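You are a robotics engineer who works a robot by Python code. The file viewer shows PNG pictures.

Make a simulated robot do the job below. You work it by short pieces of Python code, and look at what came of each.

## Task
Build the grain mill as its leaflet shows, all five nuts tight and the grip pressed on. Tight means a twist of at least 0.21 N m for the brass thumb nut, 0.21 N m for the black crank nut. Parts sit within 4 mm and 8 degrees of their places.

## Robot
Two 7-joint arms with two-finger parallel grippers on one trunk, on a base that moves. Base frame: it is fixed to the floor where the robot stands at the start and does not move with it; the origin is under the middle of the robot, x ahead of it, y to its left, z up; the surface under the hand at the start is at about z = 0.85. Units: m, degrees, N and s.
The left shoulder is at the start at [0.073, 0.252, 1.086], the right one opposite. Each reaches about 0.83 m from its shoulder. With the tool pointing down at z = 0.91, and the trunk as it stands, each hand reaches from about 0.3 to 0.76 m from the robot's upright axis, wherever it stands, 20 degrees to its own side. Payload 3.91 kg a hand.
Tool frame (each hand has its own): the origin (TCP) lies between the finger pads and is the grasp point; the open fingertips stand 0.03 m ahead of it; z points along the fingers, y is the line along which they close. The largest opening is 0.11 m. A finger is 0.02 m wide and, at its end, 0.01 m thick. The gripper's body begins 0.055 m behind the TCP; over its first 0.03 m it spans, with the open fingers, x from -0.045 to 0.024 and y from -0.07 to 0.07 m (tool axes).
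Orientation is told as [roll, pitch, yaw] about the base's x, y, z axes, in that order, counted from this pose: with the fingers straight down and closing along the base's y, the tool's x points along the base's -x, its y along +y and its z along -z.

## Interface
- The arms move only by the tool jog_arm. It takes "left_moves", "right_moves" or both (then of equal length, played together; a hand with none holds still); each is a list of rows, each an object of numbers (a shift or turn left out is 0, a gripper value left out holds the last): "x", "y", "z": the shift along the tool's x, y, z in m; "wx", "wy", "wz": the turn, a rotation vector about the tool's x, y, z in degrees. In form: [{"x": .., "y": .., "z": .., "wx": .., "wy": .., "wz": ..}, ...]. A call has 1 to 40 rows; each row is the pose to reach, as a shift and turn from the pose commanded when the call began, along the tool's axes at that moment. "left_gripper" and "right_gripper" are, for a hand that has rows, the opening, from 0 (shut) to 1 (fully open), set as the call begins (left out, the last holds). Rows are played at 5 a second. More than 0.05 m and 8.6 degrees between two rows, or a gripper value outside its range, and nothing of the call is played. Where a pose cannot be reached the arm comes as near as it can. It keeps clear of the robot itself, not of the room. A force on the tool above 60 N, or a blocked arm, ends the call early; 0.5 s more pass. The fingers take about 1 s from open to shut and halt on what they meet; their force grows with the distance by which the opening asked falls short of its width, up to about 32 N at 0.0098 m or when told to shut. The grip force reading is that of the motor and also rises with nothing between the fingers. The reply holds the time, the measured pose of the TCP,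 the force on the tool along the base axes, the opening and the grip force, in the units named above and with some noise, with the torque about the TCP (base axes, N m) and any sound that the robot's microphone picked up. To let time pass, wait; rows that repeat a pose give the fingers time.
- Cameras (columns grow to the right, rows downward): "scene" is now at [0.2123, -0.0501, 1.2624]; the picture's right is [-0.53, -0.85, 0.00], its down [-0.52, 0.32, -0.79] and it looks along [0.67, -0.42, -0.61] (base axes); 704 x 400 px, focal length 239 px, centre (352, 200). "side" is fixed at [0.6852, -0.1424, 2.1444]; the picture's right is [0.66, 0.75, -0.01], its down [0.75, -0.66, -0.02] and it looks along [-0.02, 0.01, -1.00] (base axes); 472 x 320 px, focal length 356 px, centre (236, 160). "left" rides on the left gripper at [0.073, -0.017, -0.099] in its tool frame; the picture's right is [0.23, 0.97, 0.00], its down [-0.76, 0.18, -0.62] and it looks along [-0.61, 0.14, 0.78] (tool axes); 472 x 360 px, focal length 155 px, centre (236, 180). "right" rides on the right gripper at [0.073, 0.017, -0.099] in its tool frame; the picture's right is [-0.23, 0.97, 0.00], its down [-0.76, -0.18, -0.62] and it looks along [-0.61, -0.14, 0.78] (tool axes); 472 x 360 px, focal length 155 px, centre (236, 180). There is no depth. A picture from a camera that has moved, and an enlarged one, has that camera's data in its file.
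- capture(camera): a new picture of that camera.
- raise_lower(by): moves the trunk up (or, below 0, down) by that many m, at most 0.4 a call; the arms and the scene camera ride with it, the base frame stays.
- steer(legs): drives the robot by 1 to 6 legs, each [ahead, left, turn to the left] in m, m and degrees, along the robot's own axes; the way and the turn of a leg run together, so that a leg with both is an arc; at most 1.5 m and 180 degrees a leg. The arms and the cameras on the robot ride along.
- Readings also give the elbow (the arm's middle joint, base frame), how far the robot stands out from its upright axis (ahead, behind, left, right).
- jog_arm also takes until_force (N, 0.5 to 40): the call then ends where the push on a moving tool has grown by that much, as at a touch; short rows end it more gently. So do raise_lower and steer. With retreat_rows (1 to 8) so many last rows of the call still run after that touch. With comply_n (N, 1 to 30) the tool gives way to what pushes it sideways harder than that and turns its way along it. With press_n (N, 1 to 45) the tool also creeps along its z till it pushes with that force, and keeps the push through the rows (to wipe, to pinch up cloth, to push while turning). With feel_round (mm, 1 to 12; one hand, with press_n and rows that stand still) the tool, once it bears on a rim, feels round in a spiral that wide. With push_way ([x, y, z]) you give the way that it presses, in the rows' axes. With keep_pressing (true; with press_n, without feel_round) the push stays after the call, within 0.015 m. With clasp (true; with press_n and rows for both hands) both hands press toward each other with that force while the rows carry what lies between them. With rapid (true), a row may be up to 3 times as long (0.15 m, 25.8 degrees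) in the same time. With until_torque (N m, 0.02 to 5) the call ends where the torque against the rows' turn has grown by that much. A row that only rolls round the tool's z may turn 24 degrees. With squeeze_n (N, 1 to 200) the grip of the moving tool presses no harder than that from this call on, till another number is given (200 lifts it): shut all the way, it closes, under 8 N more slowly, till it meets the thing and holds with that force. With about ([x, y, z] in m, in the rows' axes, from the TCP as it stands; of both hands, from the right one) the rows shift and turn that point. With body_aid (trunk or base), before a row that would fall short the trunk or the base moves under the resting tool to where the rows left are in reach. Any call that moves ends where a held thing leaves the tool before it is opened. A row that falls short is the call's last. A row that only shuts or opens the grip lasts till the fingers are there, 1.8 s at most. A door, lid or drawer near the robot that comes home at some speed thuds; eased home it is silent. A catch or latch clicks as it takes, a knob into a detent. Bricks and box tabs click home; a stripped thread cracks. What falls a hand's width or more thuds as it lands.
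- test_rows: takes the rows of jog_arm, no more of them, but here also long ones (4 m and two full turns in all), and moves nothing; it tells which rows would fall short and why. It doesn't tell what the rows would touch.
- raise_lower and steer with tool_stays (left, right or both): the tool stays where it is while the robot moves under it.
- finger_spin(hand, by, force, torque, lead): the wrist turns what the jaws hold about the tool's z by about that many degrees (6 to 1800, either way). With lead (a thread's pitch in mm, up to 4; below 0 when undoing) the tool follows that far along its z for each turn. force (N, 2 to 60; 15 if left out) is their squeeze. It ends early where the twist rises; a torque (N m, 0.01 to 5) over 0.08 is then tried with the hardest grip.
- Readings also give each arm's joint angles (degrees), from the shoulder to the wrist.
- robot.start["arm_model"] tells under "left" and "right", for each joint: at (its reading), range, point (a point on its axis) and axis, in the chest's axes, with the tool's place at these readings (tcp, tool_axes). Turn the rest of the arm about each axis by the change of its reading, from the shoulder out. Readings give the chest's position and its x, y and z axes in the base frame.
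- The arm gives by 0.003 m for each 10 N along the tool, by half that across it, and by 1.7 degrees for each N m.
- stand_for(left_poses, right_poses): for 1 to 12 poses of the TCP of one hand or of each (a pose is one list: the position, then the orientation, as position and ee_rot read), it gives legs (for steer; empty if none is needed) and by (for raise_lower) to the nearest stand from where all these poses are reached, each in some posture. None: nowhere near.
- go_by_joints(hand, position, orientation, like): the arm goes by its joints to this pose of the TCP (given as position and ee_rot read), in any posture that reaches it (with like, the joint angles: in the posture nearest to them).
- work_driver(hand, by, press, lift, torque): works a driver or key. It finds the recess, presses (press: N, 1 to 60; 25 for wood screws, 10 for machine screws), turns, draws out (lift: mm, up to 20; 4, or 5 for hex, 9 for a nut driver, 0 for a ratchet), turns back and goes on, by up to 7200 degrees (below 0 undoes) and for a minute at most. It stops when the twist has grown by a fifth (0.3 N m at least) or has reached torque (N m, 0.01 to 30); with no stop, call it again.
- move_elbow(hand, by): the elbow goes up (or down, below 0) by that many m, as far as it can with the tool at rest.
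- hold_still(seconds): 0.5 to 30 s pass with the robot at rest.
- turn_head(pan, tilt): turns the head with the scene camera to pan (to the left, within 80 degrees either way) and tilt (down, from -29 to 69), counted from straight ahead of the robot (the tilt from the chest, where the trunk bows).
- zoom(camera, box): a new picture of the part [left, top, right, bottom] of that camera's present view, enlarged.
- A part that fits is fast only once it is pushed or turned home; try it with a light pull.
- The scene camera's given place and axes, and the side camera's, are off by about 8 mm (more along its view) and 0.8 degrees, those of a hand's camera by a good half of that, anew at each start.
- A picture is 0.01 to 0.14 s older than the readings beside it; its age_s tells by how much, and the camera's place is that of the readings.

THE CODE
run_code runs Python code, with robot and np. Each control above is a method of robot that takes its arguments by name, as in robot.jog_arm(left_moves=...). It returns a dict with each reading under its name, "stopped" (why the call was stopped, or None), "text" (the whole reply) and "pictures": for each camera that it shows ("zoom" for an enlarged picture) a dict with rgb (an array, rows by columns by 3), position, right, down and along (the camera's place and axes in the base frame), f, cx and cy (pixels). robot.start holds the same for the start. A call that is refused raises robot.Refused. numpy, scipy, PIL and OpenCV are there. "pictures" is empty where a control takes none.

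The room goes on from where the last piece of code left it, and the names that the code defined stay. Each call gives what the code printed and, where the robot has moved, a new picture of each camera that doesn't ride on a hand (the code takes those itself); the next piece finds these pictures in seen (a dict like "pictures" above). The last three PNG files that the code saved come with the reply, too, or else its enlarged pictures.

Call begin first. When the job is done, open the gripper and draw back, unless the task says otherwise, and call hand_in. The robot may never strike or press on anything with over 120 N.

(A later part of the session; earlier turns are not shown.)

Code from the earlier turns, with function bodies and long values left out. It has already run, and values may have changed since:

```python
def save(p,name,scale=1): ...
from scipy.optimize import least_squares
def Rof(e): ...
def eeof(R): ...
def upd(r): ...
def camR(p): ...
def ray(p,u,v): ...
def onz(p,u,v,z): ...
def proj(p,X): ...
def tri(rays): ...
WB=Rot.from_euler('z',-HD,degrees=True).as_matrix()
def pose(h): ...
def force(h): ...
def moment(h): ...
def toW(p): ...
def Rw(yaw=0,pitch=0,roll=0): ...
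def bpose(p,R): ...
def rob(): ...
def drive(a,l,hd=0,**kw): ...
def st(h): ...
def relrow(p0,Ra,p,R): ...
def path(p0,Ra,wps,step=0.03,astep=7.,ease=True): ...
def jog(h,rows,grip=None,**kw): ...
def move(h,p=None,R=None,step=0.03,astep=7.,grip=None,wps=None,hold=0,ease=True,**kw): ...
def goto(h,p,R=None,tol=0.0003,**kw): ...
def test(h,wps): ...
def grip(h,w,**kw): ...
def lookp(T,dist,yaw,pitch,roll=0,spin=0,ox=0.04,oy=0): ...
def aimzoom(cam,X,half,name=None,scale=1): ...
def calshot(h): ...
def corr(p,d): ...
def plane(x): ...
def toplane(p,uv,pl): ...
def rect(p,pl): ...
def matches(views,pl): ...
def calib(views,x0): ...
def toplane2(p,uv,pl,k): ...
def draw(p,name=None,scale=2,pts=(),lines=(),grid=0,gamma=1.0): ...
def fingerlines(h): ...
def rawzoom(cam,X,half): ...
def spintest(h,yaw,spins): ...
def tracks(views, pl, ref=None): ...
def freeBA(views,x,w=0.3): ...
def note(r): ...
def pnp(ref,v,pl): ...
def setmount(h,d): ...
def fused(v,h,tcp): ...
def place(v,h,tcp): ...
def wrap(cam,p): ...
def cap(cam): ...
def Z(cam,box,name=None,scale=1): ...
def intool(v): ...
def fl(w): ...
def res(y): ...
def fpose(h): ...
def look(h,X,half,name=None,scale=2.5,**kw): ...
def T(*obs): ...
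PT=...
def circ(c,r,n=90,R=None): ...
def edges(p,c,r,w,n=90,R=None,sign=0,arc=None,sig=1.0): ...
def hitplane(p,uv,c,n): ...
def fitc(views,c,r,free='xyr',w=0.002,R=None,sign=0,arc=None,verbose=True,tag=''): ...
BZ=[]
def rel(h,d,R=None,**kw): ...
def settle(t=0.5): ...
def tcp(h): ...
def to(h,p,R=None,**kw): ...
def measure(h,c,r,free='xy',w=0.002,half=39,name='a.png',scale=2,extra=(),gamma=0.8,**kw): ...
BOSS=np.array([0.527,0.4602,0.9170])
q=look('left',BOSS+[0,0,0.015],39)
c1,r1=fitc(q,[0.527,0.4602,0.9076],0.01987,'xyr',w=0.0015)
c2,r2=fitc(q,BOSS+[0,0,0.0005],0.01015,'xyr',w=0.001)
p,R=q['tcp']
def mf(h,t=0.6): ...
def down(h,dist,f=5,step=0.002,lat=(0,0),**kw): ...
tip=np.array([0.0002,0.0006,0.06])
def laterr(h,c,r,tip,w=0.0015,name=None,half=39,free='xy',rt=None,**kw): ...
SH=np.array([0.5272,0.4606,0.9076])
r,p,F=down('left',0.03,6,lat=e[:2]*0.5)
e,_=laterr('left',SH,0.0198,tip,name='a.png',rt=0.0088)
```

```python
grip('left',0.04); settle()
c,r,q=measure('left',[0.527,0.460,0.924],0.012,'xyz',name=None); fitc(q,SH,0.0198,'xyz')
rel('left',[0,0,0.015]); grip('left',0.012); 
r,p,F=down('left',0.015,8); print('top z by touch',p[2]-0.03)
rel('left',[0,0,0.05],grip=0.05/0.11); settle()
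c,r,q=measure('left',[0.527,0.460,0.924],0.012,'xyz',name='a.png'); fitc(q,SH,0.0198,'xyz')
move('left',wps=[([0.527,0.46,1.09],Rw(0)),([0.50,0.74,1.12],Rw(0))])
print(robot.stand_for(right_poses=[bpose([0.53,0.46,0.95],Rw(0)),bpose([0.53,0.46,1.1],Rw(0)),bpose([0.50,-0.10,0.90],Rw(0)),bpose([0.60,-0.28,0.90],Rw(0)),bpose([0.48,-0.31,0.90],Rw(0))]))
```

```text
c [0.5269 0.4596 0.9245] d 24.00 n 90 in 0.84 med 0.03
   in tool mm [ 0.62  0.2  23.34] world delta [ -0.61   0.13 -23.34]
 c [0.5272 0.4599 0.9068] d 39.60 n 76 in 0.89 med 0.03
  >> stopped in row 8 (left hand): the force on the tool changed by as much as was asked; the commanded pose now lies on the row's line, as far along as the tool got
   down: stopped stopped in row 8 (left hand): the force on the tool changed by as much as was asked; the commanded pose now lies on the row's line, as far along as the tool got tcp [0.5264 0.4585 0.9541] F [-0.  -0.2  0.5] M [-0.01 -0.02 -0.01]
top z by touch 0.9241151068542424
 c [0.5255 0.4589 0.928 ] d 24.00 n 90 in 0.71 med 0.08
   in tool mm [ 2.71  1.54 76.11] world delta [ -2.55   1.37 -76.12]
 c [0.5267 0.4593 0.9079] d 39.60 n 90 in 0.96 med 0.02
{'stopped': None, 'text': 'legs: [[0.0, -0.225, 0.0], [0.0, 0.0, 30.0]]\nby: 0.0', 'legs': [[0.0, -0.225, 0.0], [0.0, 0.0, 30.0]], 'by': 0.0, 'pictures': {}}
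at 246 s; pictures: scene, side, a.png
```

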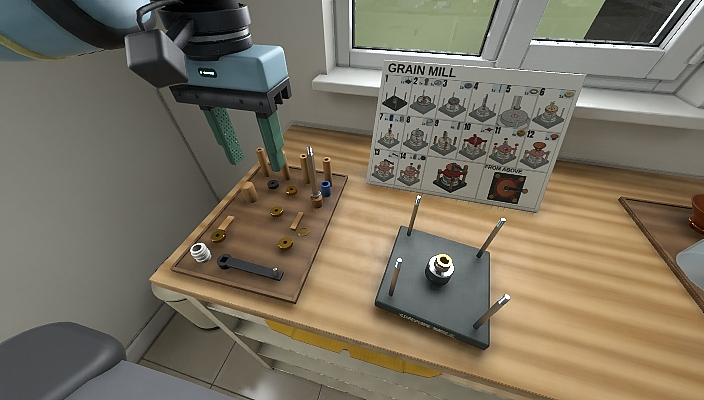

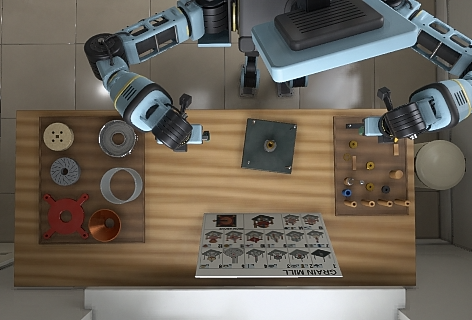

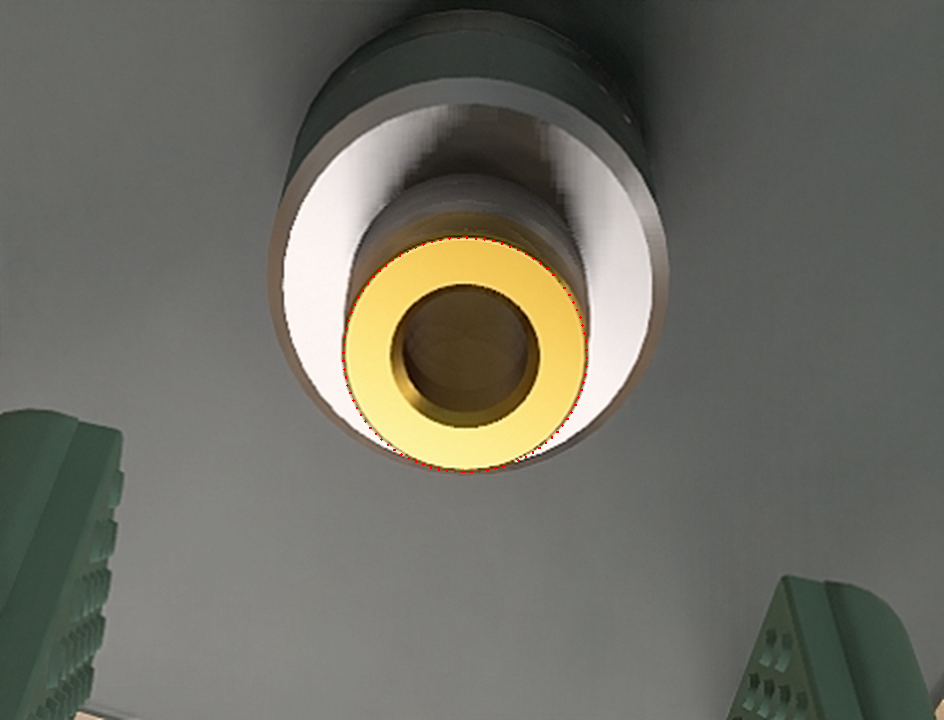

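```python
def note(r):
    t=r['text']; ks=[l for l in t.split('\n') if not any(l.startswith(x) for x in('t:','left_','right_','trunk travel','robot x','stands out','chest ','head pan','left joints allow','right joints allow'))]
    if ks: print('  >>',' | '.join(ks).replace('the force on the tool changed by as much as was asked; the commanded pose now lies on the row\'s line, as far along as the tool got','force'))
def down(h,dist,f=5,step=0.002,lat=(0,0),**kw):
    p0,R=pose(h); n=min(40,max(1,int(np.ceil(dist/step)))); D=np.array([lat[0],lat[1],-dist])
    rows=[relrow(p0,R,p0+D*(i+1)/n,R) for i in range(n)]
    r=jog(h,rows,until_force=f,**kw); F=mf(h); p=tcp(h)[0]
    print('   down: stopped',bool(r['stopped']),'tcp',p,'F',F.round(1),'M',moment(h).round(2)); return r,p,F
drive(0.08,0.08); upd(robot.turn_head(pan=-20,tilt=45))
RV=[]
for w,X in [(([0.54,-0.18,1.08],Rw(0)),[0.52,-0.18,0.87]),(([0.74,-0.20,1.10],Rw(0,-5)),[0.72,-0.2,0.87]),(([0.60,-0.05,1.10],Rw(-50,-20)),[0.62,-0.2,0.87])]:
    t=test('right',[w]); print(t)
    if not t.startswith('every'): continue
    move('right',*w); st('right'); settle()
    RV.append(look('right',X,135,'abc'[len(RV)]+'.png',2.5,gamma=0.8))
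```

```text
drive None [ 0.0755  0.083  -0.7   ]
every row is in reach
right p [ 0.5395 -0.1794  1.0789] rpy [0.4 0.  0. ] F [ 0.3  0.6 -0.9] M [-0.01 -0.01  0.02] w 0.1102 gf 0.0 j [145.4, 51.6, -94.4, 107.3, -69.5, 100.0, -123.6]
every row is in reach
right p [ 0.7414 -0.1974  1.0993] rpy [-0.6 -5.   0.3] F [-0.4  0.2  0.5] M [-0.02  0.01  0.  ] w 0.1102 gf 0.0 j [139.5, 24.7, -95.6, 48.1, -80.8, 99.7, -157.4]
every row is in reach
right p [ 0.5999 -0.0524  1.1023] rpy [  0.2 -19.5 -50.4] F [ 0.4  0.6 -0.1] M [-0.01 -0.02 -0.03] w 0.1102 gf 0.1 j [150.5, 23.2, -99.9, 94.0, -79.2, 100.1, -63.3]
at 259 s; pictures: scene, side, a.png, b.png, c.png
```

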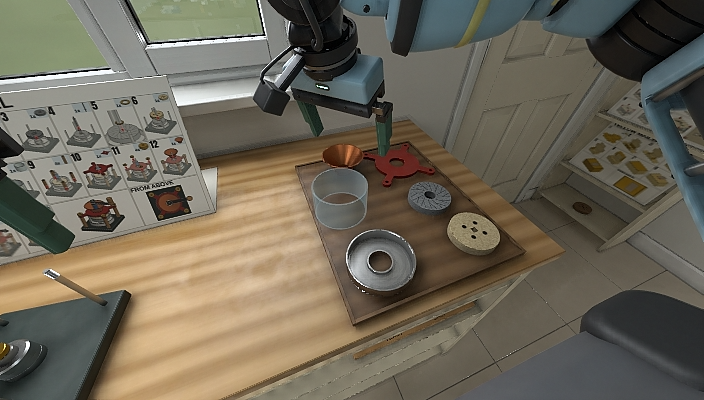

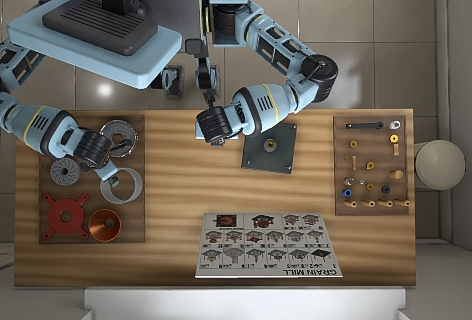

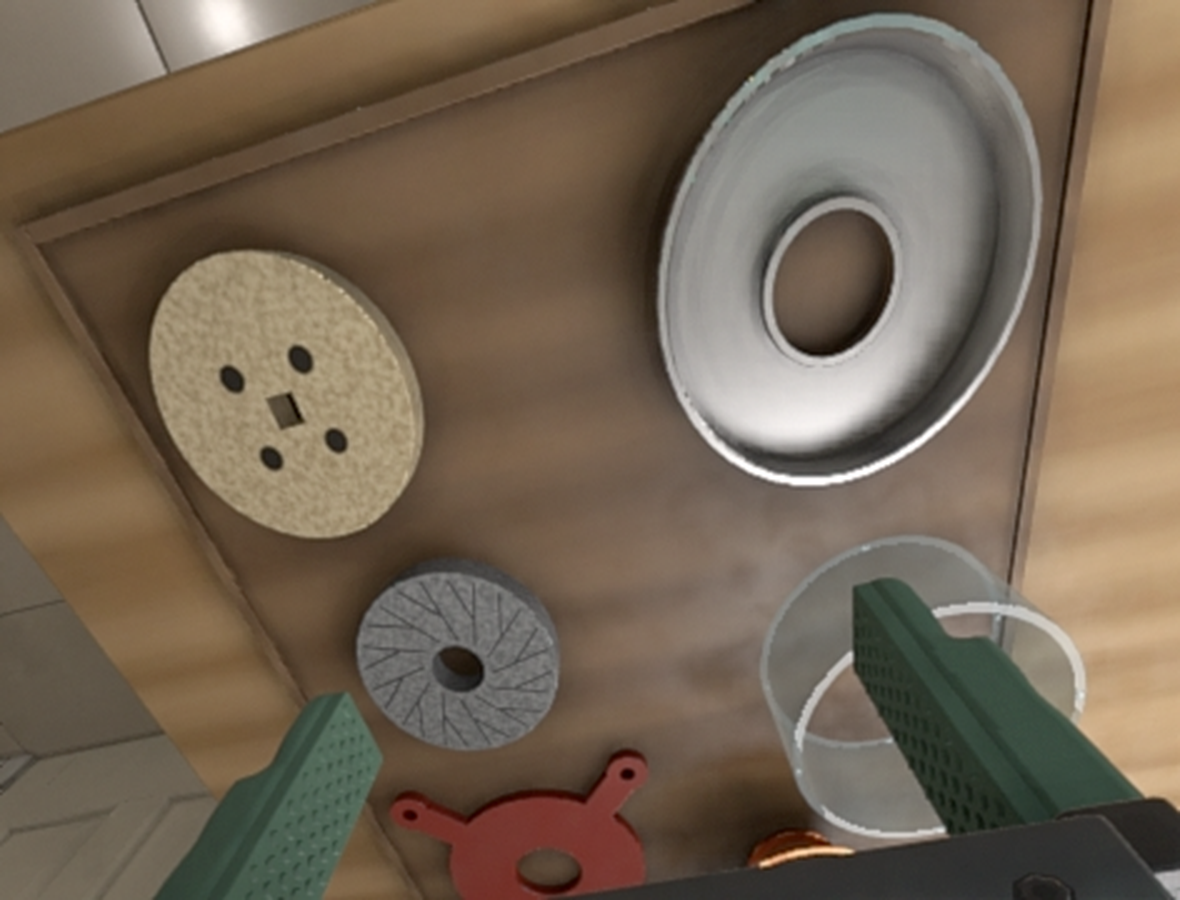

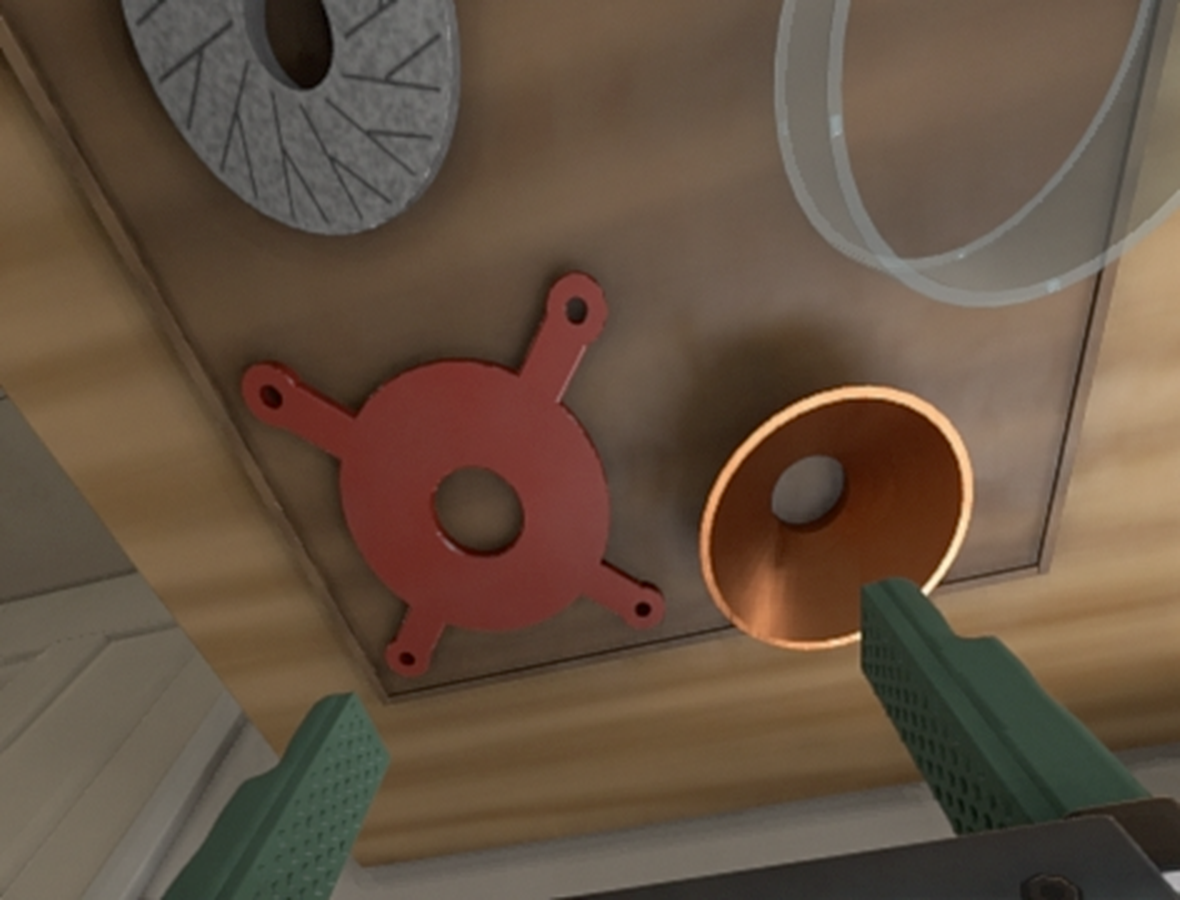

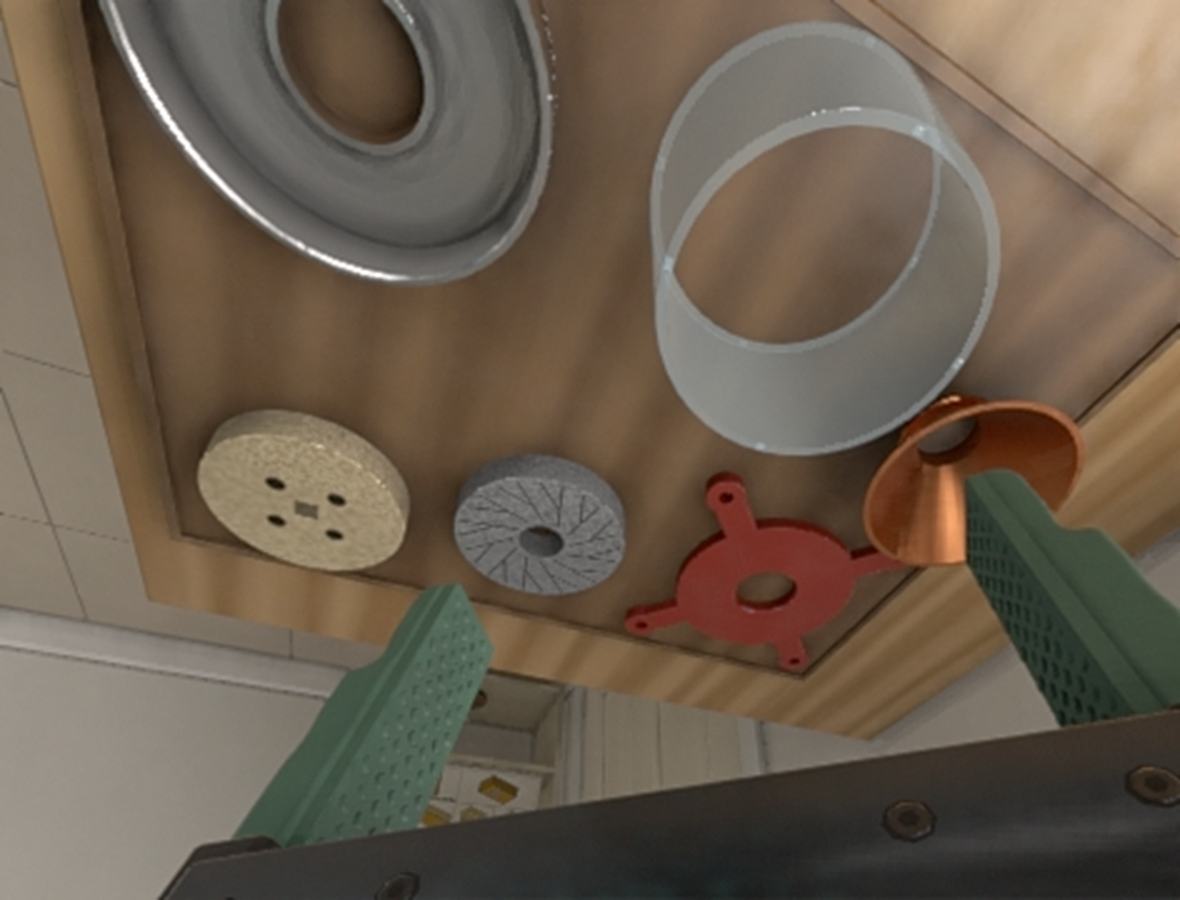

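```python
s=2.5
PT['runner']=T((RV[0],s,285,410),(RV[2],s,306,510)); PT['bed']=T((RV[0],s,457,669),(RV[2],s,541,541))
H=[T((RV[0],s,627,774),(RV[1],s,576,310),(RV[2],s,727,497)),T((RV[0],s,410,815),(RV[1],s,270,397),(RV[2],s,641,625)),T((RV[1],s,407,658),(RV[2],s,793,661))]
H.append(onz(RV[1],642/s,609/s,H[0][2])); print(PT['runner'],PT['bed'],np.array(H)); PT['plate']=np.mean(H,0)
def circpts(obs,c0,r0):
    def res(x): return np.concatenate([np.linalg.norm(hitplane(p,np.array(uv)/s,x[:3],np.array([0,0,1.]))-x[:3],axis=1)-x[3] for p,s,uv in obs])
    x=least_squares(res,np.r_[c0,r0],x_scale=0.001).x; print('pts',x[:3],x[3]*2000); return x[:3],x[3]
c,r=circpts([(RV[0],s,[(880,14),(1040,200),(810,486),(657,290),(720,115),(960,400)]),(RV[2],s,[(410,285),(551,120),(250,222),(140,90)])],[0.5,-0.1,0.88],0.065)
PT['pan'],rp=fitc([RV[0],RV[2]],c,r,'xyzr',tag='pan rim')
c,r=circpts([(RV[0],s,[(845,196),(902,270),(820,366),(762,295)]),(RV[2],s,[(385,153),(437,85),(265,10),(305,110)])],[0.5,-0.1,0.87],0.025)
PT['panc'],rc=fitc([RV[0],RV[2]],c,r,'xyzr',tag='pan collar')
fitc([RV[0],RV[2]],PT['panc'],rc-0.003,'xyr',tag='collar in',w=0.001)
c,r=circpts([(RV[0],s,[(1000,603),(1085,690),(890,840),(795,745)]),(RV[1],s,[(980,305),(776,90),(1120,250)]),(RV[2],s,[(850,107),(998,260),(810,454),(660,310)])],[0.67,-0.08,0.92],0.06)
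PT['ring'],rr=fitc([RV[1],RV[2]],c,r,'xyzr',tag='ring top',w=0.0012)
c,r=circpts([(RV[1],s,[(865,386),(973,490),(810,650),(699,545)]),(RV[2],s,[(1084,455),(864,510),(940,565),(1010,401)])],[0.8,-0.15,0.9],0.055)
PT['hopper'],rh=fitc([RV[1],RV[2]],c,r,'xyzr',tag='hopper top',w=0.0012)
fitc([RV[0],RV[2]],PT['runner'],0.05,'xyzr',tag='runner');fitc([RV[0],RV[2]],PT['bed'],0.05,'xyzr',tag='bed');fitc([RV[0],RV[2]],PT['bed'],0.0135,'xyzr',tag='bed hole')
fitc([RV[1],RV[2]],PT['plate'],0.064,'xyzr',tag='plate',w=0.003);fitc([RV[1],RV[2]],PT['plate'],0.022,'xyzr',tag='plate hole');fitc([RV[1]],H[0],0.0045,'xyr',tag='arm hole')
draw(RV[2],'a.png',2.5,lines=[circ(PT['pan'],rp),circ(PT['panc'],rc),circ(PT['ring'],rr),circ(PT['ring']*[1,1,0]+[0,0,0.856],rr),circ(PT['runner'],0.05),circ(PT['runner']*[1,1,0]+[0,0,0.856],0.05),circ(PT['bed'],0.05),circ(PT['bed']*[1,1,0]+[0,0,0.856],0.05),circ(PT['plate'],0.064)],gamma=0.8)
```

```text
[ 0.4884 -0.2972  0.8775] [ 0.6135 -0.2717  0.8765] [[ 0.7053 -0.202   0.8677]
 [ 0.7059 -0.338   0.8686]
 [ 0.841  -0.3366  0.8687]
 [ 0.841  -0.2014  0.8677]]
pts [ 0.4968 -0.082   0.8825] 131.7180911448888
pan rim c [ 0.4972 -0.0807  0.8809] d 133.28 n 143 in 0.88 med 0.08
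pts [ 0.4969 -0.0814  0.8672] 51.75105648616006
pan collar c [ 0.4971 -0.0817  0.8686] d 51.18 n 152 in 0.82 med 0.12
collar in c [ 0.4969 -0.0815  0.8686] d 44.82 n 155 in 1.00 med 0.03
pts [ 0.6628 -0.06    0.9341] 125.06778559613316
ring top c [ 0.6622 -0.0583  0.9362] d 123.69 n 119 in 0.98 med 0.05
pts [ 0.7995 -0.1123  0.9128] 112.52776388138562
hopper top c [ 0.799  -0.1123  0.9134] d 112.44 n 163 in 1.00 med 0.02
runner c [ 0.4887 -0.2966  0.8778] d 100.60 n 179 in 0.97 med 0.06
bed c [ 0.6136 -0.2707  0.8776] d 100.53 n 179 in 0.99 med 0.05
bed hole c [ 0.6136 -0.271   0.8778] d 26.09 n 180 in 1.00 med 0.04
plate c [ 0.7736 -0.2692  0.8683] d 127.95 n 151 in 1.00 med 0.04
plate hole c [ 0.7728 -0.2682  0.8688] d 43.49 n 180 in 1.00 med 0.04
arm hole c [ 0.7049 -0.2018  0.8677] d 8.90 n 90 in 1.00 med 0.05
at 259 s; pictures: a.png
```

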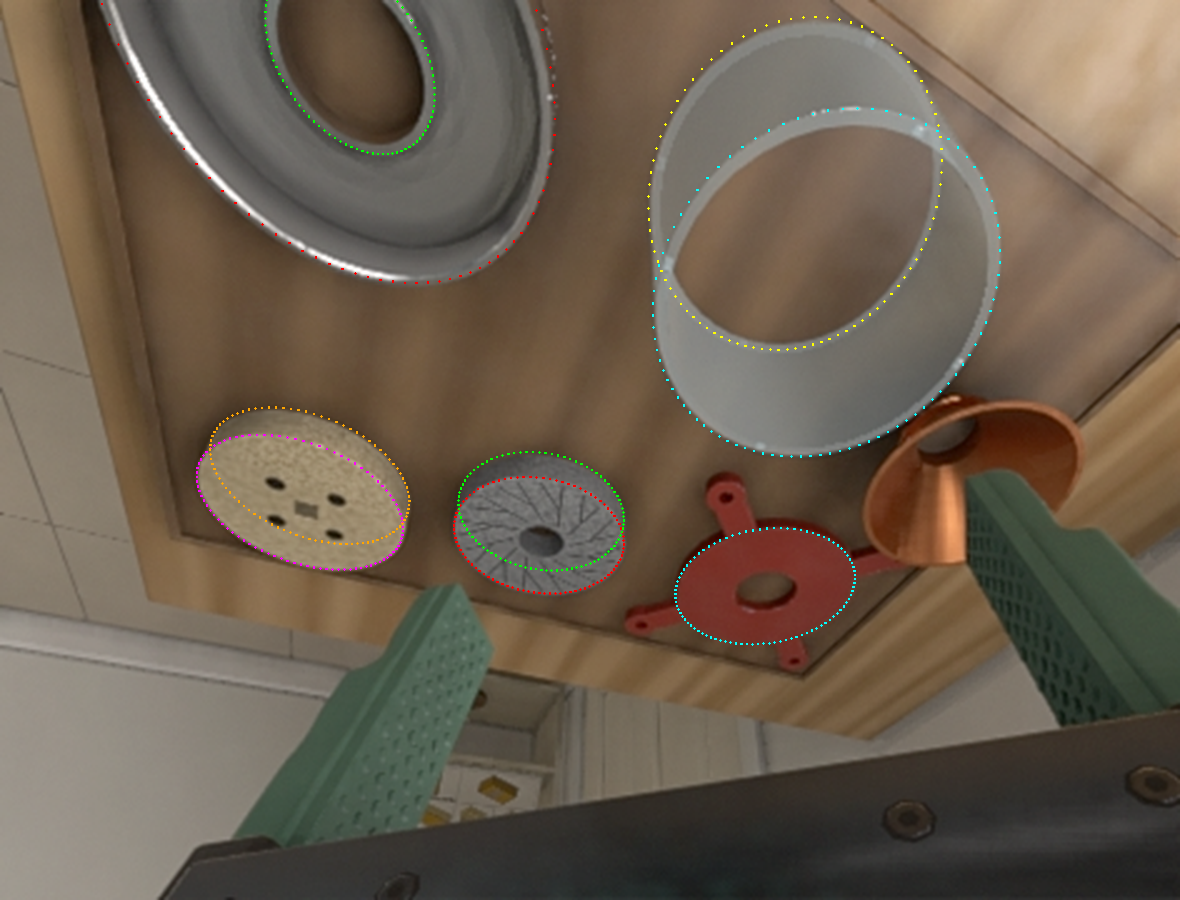

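```python
c=PT['panc']
move('right',[c[0],c[1],1.05],Rw(0),grip=0.066/0.11)
to('right',[c[0],c[1],0.935],Rw(0),step=0.02); settle(); st('right')
c,r,q=measure('right',c,0.0224,'xyr',half=55,name='a.png')
d=c-q['tcp'][0]
rel('right',[d[0],d[1],d[2]+0.033],step=0.015); settle()
c,r,q=measure('right',c,0.0224,'xyr',half=55,name='b.png'); d=c-q['tcp'][0]
r,p,F=down('right',0.018,3,step=0.0015,lat=d[:2]); print('tips z',p[2]-0.03)
c,r,q=measure('right',c,0.0224,'xyr',half=55,name='b.png')
```

```text
right p [ 0.4951 -0.0815  0.9361] rpy [-0.3 -0.1 -0.2] F [-0.7  1.4 -0.3] M [0.02 0.04 0.01] w 0.0663 gf 0.0 j [129.4, 41.9, -98.5, 121.9, -84.4, 84.8, -101.1]
 c [ 0.4968 -0.0818  0.8686] d 45.35 n 90 in 1.00 med 0.02
   in tool mm [-2.06  0.12 67.01] world delta [  2.14  -0.18 -67.01]
 c [ 0.4975 -0.081   0.8686] d 45.48 n 90 in 1.00 med 0.03
   in tool mm [ 2.05  1.   31.1 ] world delta [ -2.     0.89 -31.11]
  >> stopped in row 9 (right hand): force
   down: stopped True tcp [ 0.4977 -0.0823  0.8914] F [-0.1  0.1  0.3] M [-0.03  0.02  0.04]
tips z 0.8613920977280849
 c [ 0.4973 -0.081   0.8686] d 45.49 n 90 in 1.00 med 0.03
   in tool mm [ 0.46  1.47 22.76] world delta [ -0.42   1.35 -22.77]
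at 269 s; pictures: scene, side, a.png, b.png
```

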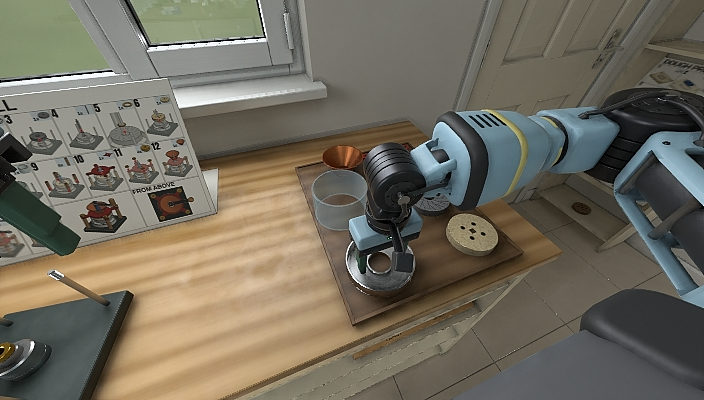

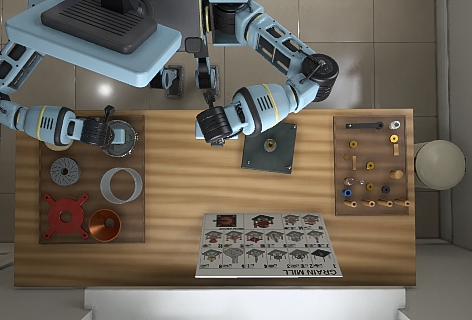

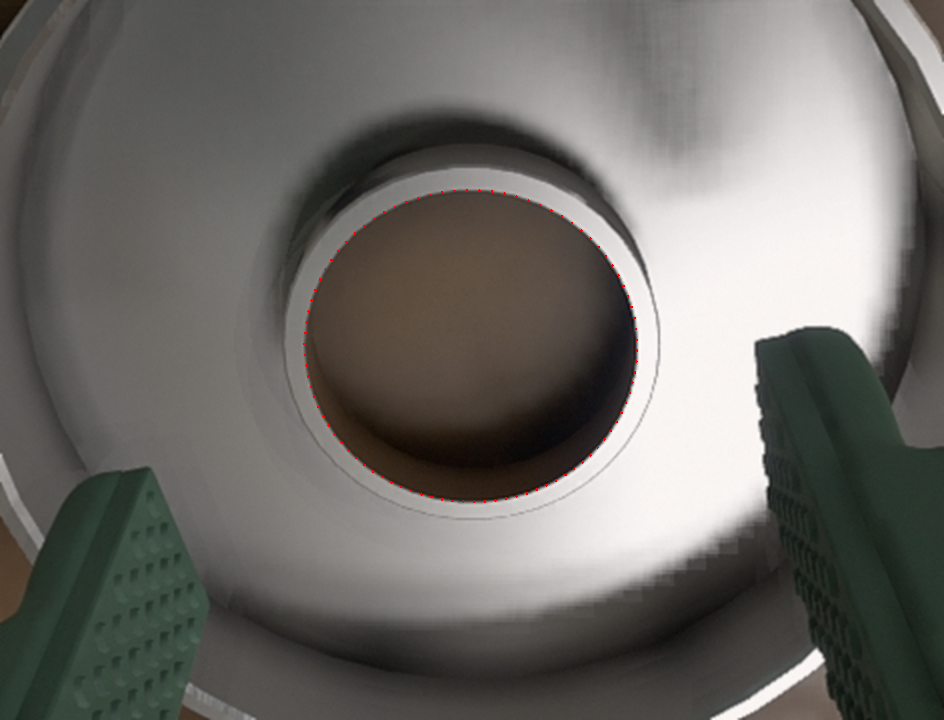

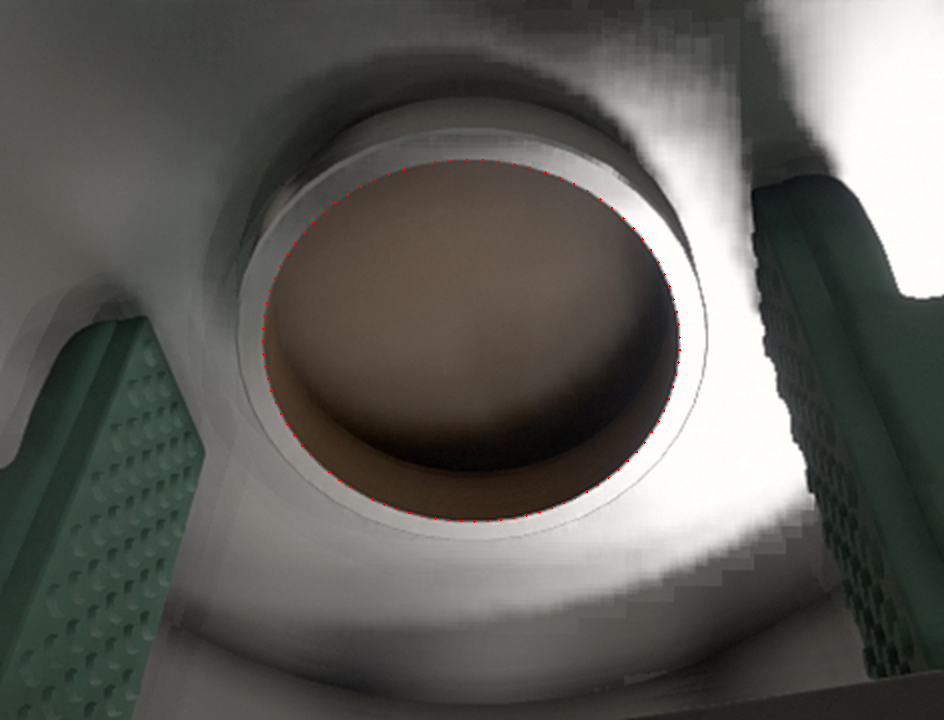

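```python
grip('right',0,squeeze_n=200); settle(); st('right')
c,r,q=measure('right',c,0.02274,'xyz',half=55,name=None); panT=q['tcp'][1].T@(c-q['tcp'][0])
rel('right',[0,0,0.03],step=0.01); print(mf('right',1)); st('right')
def held(h,cT,r,free='xyz',**kw):
    p,R=tcp(h); c,r,q=measure(h,p+R@cT,r,free,**kw); p,R=q['tcp']; return R.T@(c-p),q
panT,q=held('right',panT,0.02274,half=55,name=None)
p,R=tcp('right'); look('right',p+R@panT,130,'a.png',2,lines=[circ(p+R@panT,0.02274),circ(p+R@panT+[0,0,0.0125],0.0666)])
rel('right',[0,0,0.16]); st('right')
```

```text
right p [ 0.4979 -0.0817  0.8906] rpy [-0.3 -0.1 -0.2] F [-0.3 -0.8 -0.3] M [ 0.1  -0.03 -0.04] w 0.0506 gf 31.8 j [124.5, 41.7, -101.1, 121.4, -90.6, 81.7, -101.0]
 c [ 0.4973 -0.0827  0.8687] d 45.48 n 90 in 1.00 med 0.03
   in tool mm [ 0.48 -0.3  22.89] world delta [ -0.45  -0.42 -22.89]
[ 0.0789 -0.0904 -1.77  ]
right p [ 0.4991 -0.0817  0.9218] rpy [-0.3 -0.1 -0.2] F [-0.3 -0.4 -0.9] M [ 0.01 -0.    0.03] w 0.0506 gf 31.9 j [127.2, 41.8, -98.4, 121.4, -86.6, 84.5, -101.3]
 c [ 0.4984 -0.0823  0.8991] d 45.48 n 90 in 0.99 med 0.03
   in tool mm [ 0.45 -0.29 22.86] world delta [ -0.41  -0.4  -22.86]
right p [ 0.4992 -0.0831  1.0818] rpy [-0.3 -0.1 -0.2] F [ 0.7  0.7 -1.9] M [ 0.03  0.01 -0.03] w 0.0506 gf 31.8 j [142.7, 40.2, -87.9, 113.4, -66.7, 98.6, -105.1]
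at 275 s; pictures: scene, side, a.png
```

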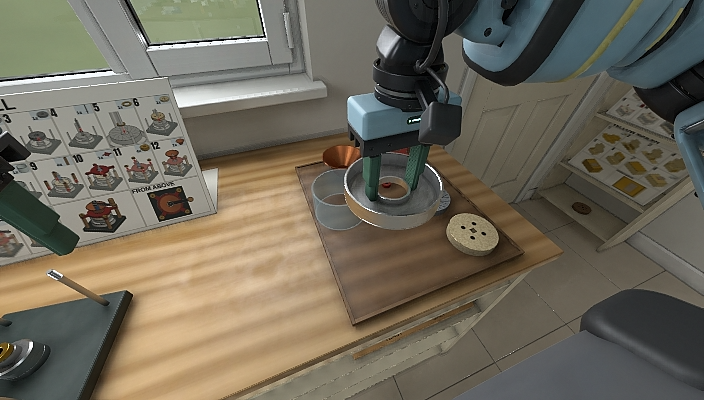

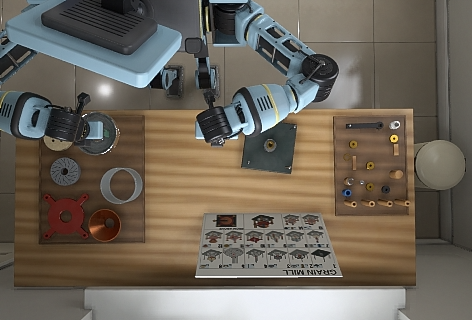

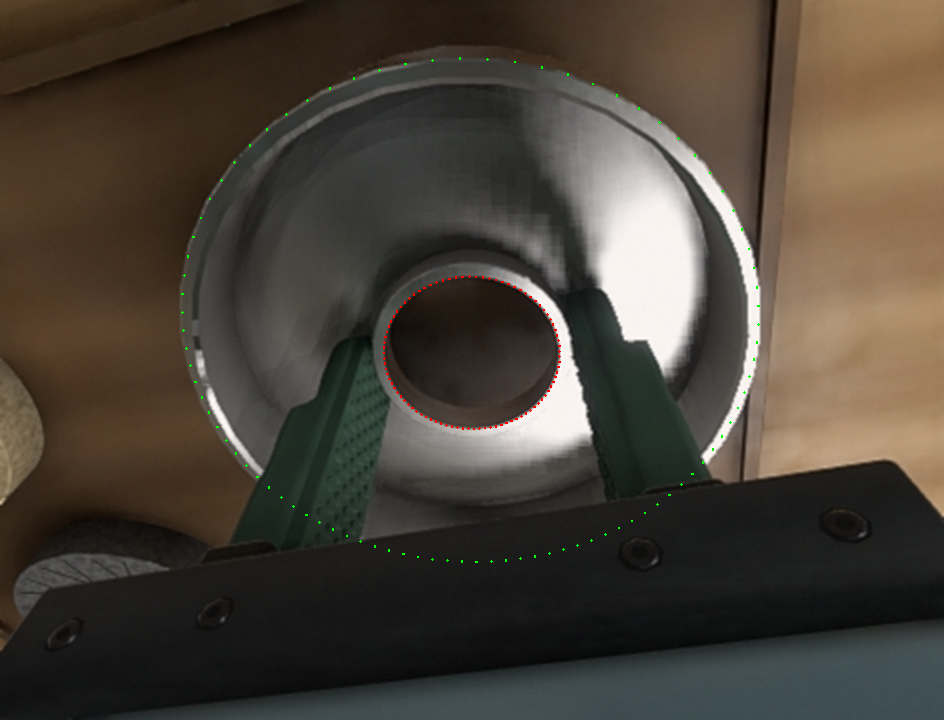

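```python
drive(0.08,0.60); upd(robot.turn_head(pan=-10,tilt=50))
YB=-7.67
MC=np.array([0.527,0.4598])
to('right',[*MC,1.06],Rw(YB)); settle(); st('right')
to('right',[*MC,0.975],Rw(YB),step=0.015); settle(); st('right')
BT=np.array([*MC,0.924])
e,c=laterr('right',BT,0.012,panT,name='a.png',rt=0.02274,half=55,w=0.0025)
```

```text
drive None [0.0783 0.6044 0.3   ]
right p [0.5276 0.4604 1.0593] rpy [ 0.1 -0.2 -7.4] F [-0.1 -0.5 -1.8] M [-0.04 -0.02 -0.03] w 0.0506 gf 32.1 j [140.0, 37.4, -90.1, 109.1, -70.4, 96.1, -99.5]
right p [0.5261 0.4579 0.9747] rpy [ 0.2 -0.1 -7.9] F [ 0.5  0.5 -1.4] M [-0.02 -0.03  0.  ] w 0.0506 gf 32.0 j [132.3, 39.2, -95.1, 114.8, -79.6, 88.5, -96.8]
 c [0.5267 0.4591 0.924 ] d 24.00 n 90 in 0.73 med 0.13
   target - tip mm [  1.81   1.68 -28.16]
at 285 s; pictures: scene, side, a.png
```

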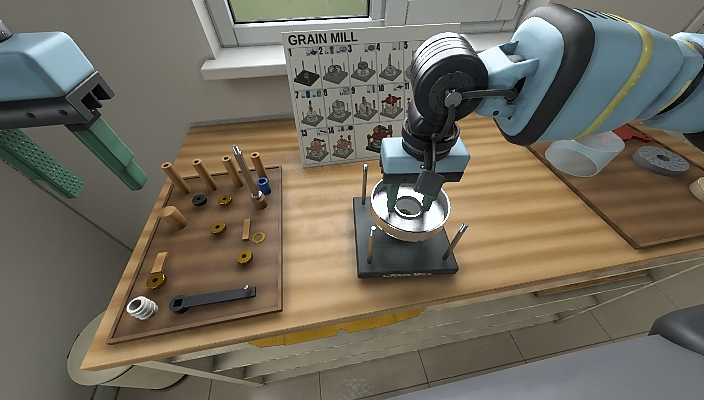

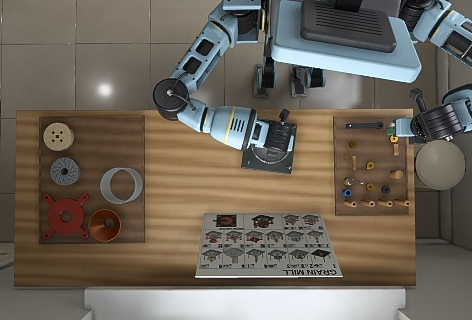

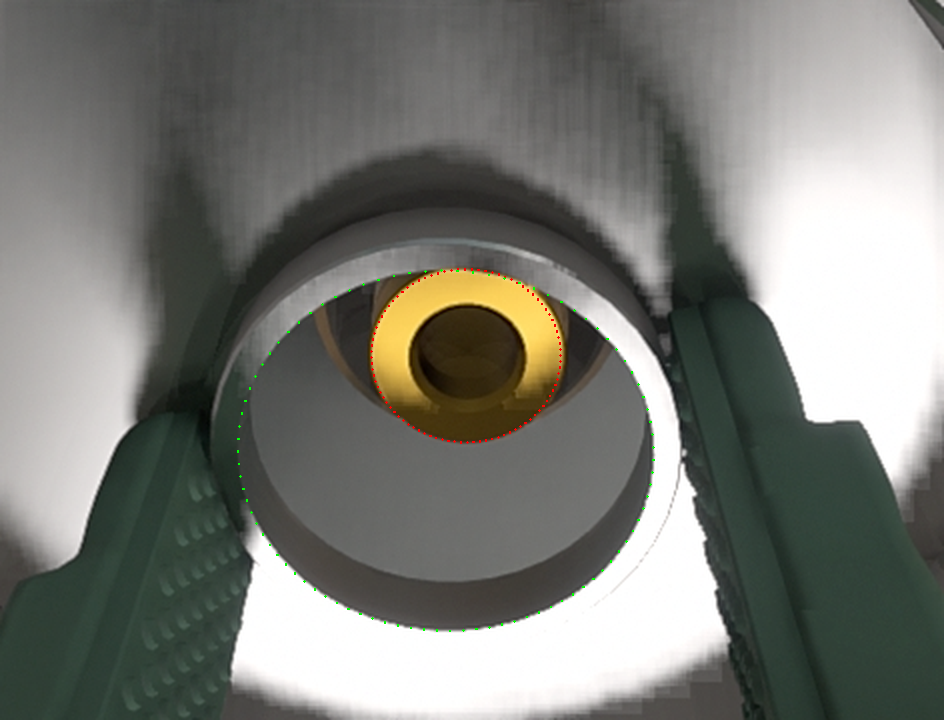

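```python
rel('right',[e[0],e[1],-0.029],step=0.01); settle()
e,c=laterr('right',BT,0.012,panT,half=55)
r,p,F=down('right',0.014,5,lat=e[:2])
e,c=laterr('right',BT,0.012,panT,name='a.png',rt=0.02274,half=55)
if not r['stopped']:
    r,p,F=down('right',0.03,6,lat=e[:2]*0.5)
    print('pan bottom z',p[2]-0.0335)
    e,c=laterr('right',BT,0.012,panT,name='b.png',rt=0.02274,half=55)
```

```text
c [0.5256 0.4586 0.924 ] d 24.00 n 90 in 0.53 med 0.23
   target - tip mm [ 0.77 -0.3   0.57]
   down: stopped False tcp [0.5284 0.4591 0.9319] F [ 0.4  0.2 -1.8] M [-0.01  0.   -0.02]
 c [0.5265 0.4595 0.924 ] d 24.00 n 90 in 0.61 med 0.20
   target - tip mm [-1.41  0.56 14.91]
  >> stopped in row 11 (right hand): force
   down: stopped True tcp [0.5279 0.4592 0.9161] F [-0.2  0.4 -1.1] M [-0.01 -0.01  0.01]
pan bottom z 0.8826032339719372
 c [0.5256 0.4598 0.924 ] d 24.00 n 90 in 0.78 med 0.18
   target - tip mm [-1.76  0.78 30.75]
at 293 s; pictures: scene, side, a.png, b.png
```

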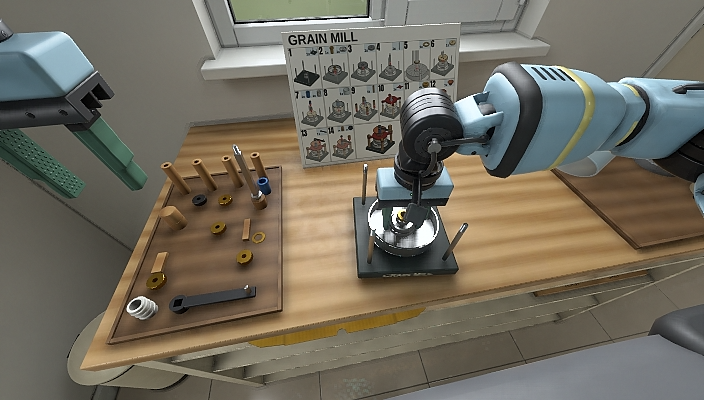

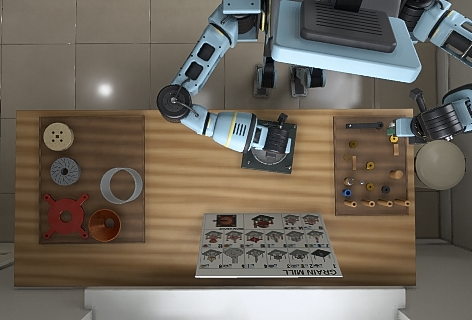

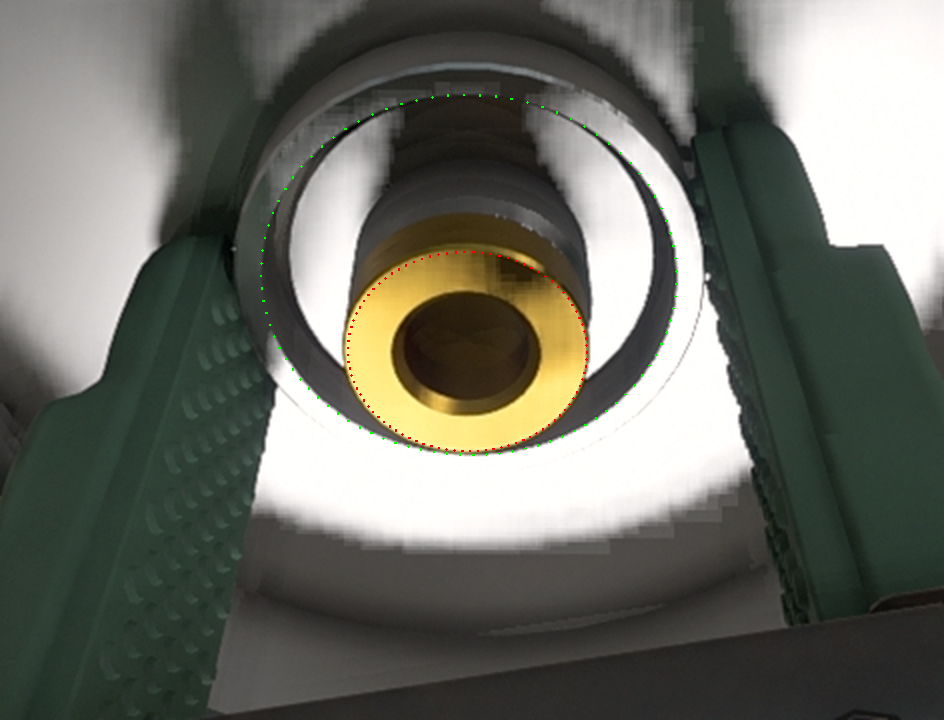

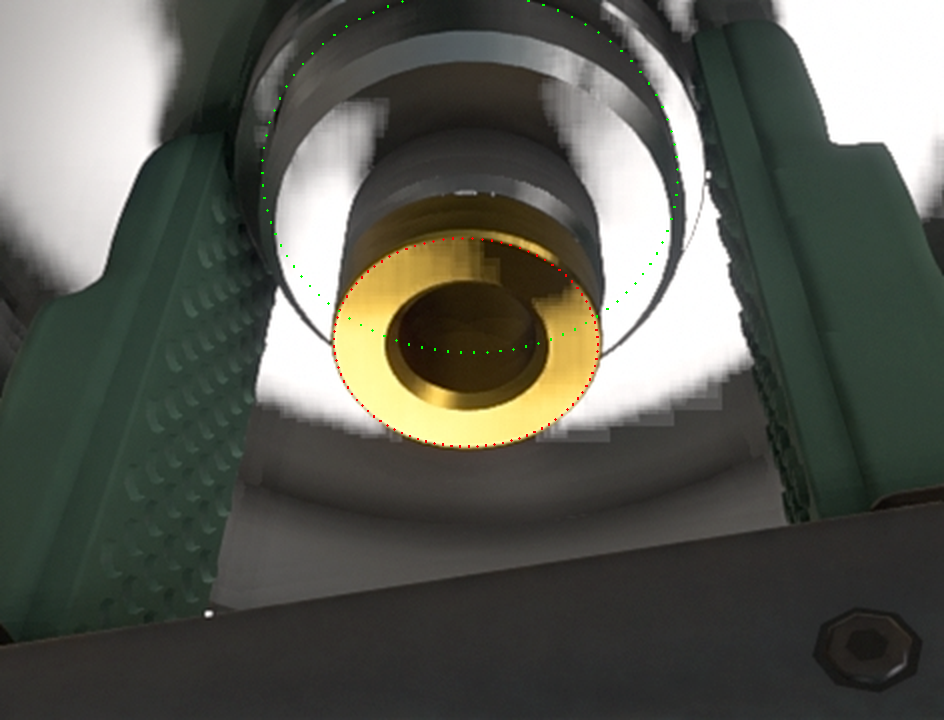

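```python
rel('right',[-0.0012,0.0006,0.001]); print(mf('right'))
e,c=laterr('right',BT,0.012,panT,half=55)
r,p,F=down('right',0.012,7,step=0.001); print('pan bottom z',p[2]-0.0335)
e,c=laterr('right',BT,0.012,panT,half=55)
draw(BZ[1],'a.png',2,lines=[circ([*MC,z],0.022) for z in(0.878,0.882,0.886)],gamma=0.5)
```

```text
[ 1.0763  0.7133 -1.48  ]
 c [0.5267 0.4588 0.924 ] d 24.00 n 90 in 0.56 med 0.23
   target - tip mm [-0.3   0.16 30.83]
  >> stopped in row 12 (right hand): force
   down: stopped True tcp [0.5278 0.4598 0.9095] F [ 2.2  1.7 -0.2] M [-0.05 -0.03  0.02]
pan bottom z 0.8759891444695805
 c [0.5272 0.4596 0.924 ] d 24.00 n 90 in 0.64 med 0.16
   target - tip mm [-0.16  0.06 37.37]
at 297 s; pictures: scene, side, a.png
```

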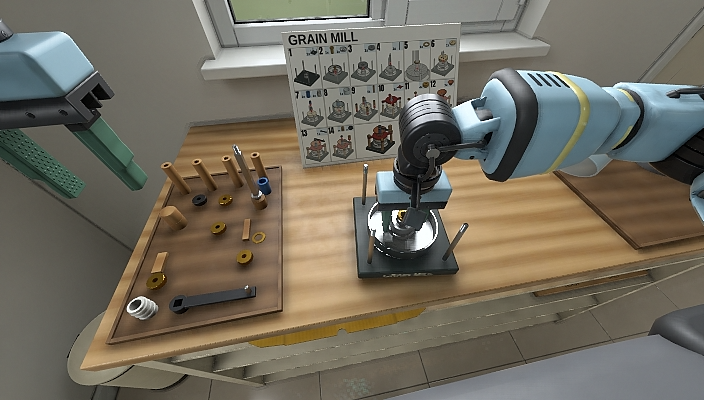

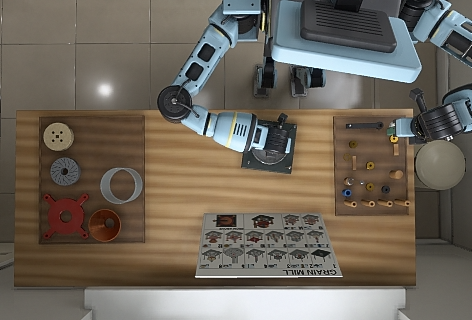

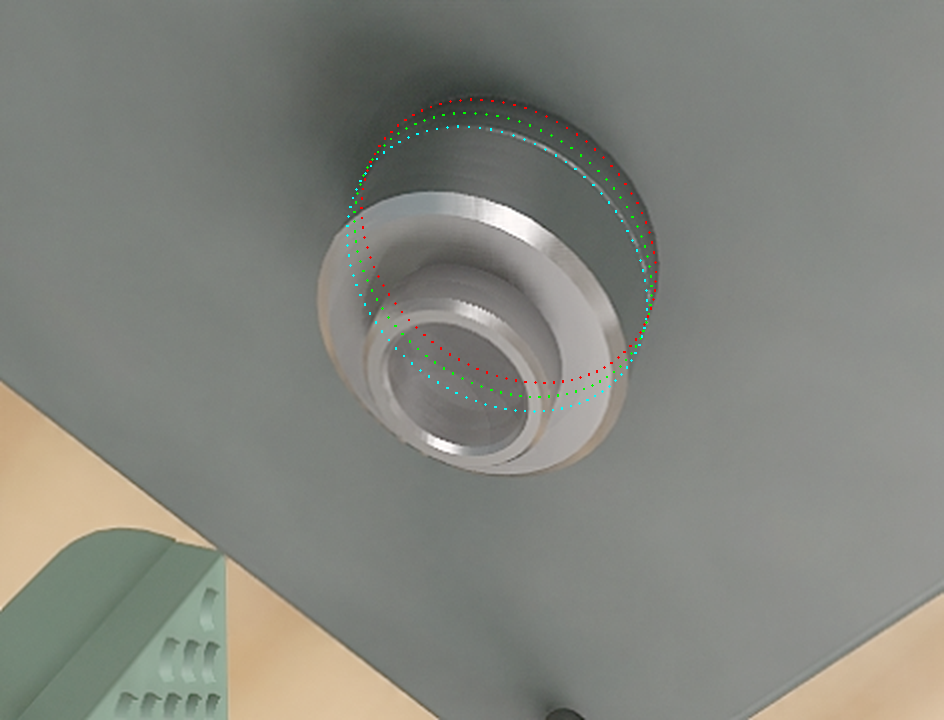

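```python
grip('right',0.066); rel('right',[0,0,0.05],step=0.015); rel('right',[0,0,0.12]); settle()
look('right',[*MC,0.9],90,'a.png',1.5,lines=[circ([*MC,0.899],0.0666)],gamma=0.8)
move('right',[0.53,0.38,1.10],Rw(0),grip=1)
drive(0.08,-0.02); upd(robot.turn_head(pan=-20,tilt=45))
c=np.array([0.6136,-0.271,0.8778])
to('right',[c[0],c[1],0.99],Rw(0)); to('right',[c[0],c[1],0.935],Rw(0),step=0.02); settle(); st('right')
c,r,q=measure('right',c,0.013,'xyr',half=70,name='b.png',extra=[(0,0.0503)])
```

```text
drive None [ 0.0694 -0.0137 -1.5   ]
right p [ 0.6134 -0.2695  0.9344] rpy [-0.2  0.  -0.4] F [0.  0.7 0.2] M [-0.02  0.04 -0.02] w 0.11 gf 0.1 j [122.3, 43.5, -91.6, 93.7, -87.9, 90.6, -131.0]
 c [ 0.612  -0.2702  0.8778] d 27.00 n 90 in 0.99 med 0.03
   in tool mm [ 0.48 -0.17 56.66] world delta [ -0.52  -0.4  -56.66]
at 314 s; pictures: scene, side, a.png, b.png
```

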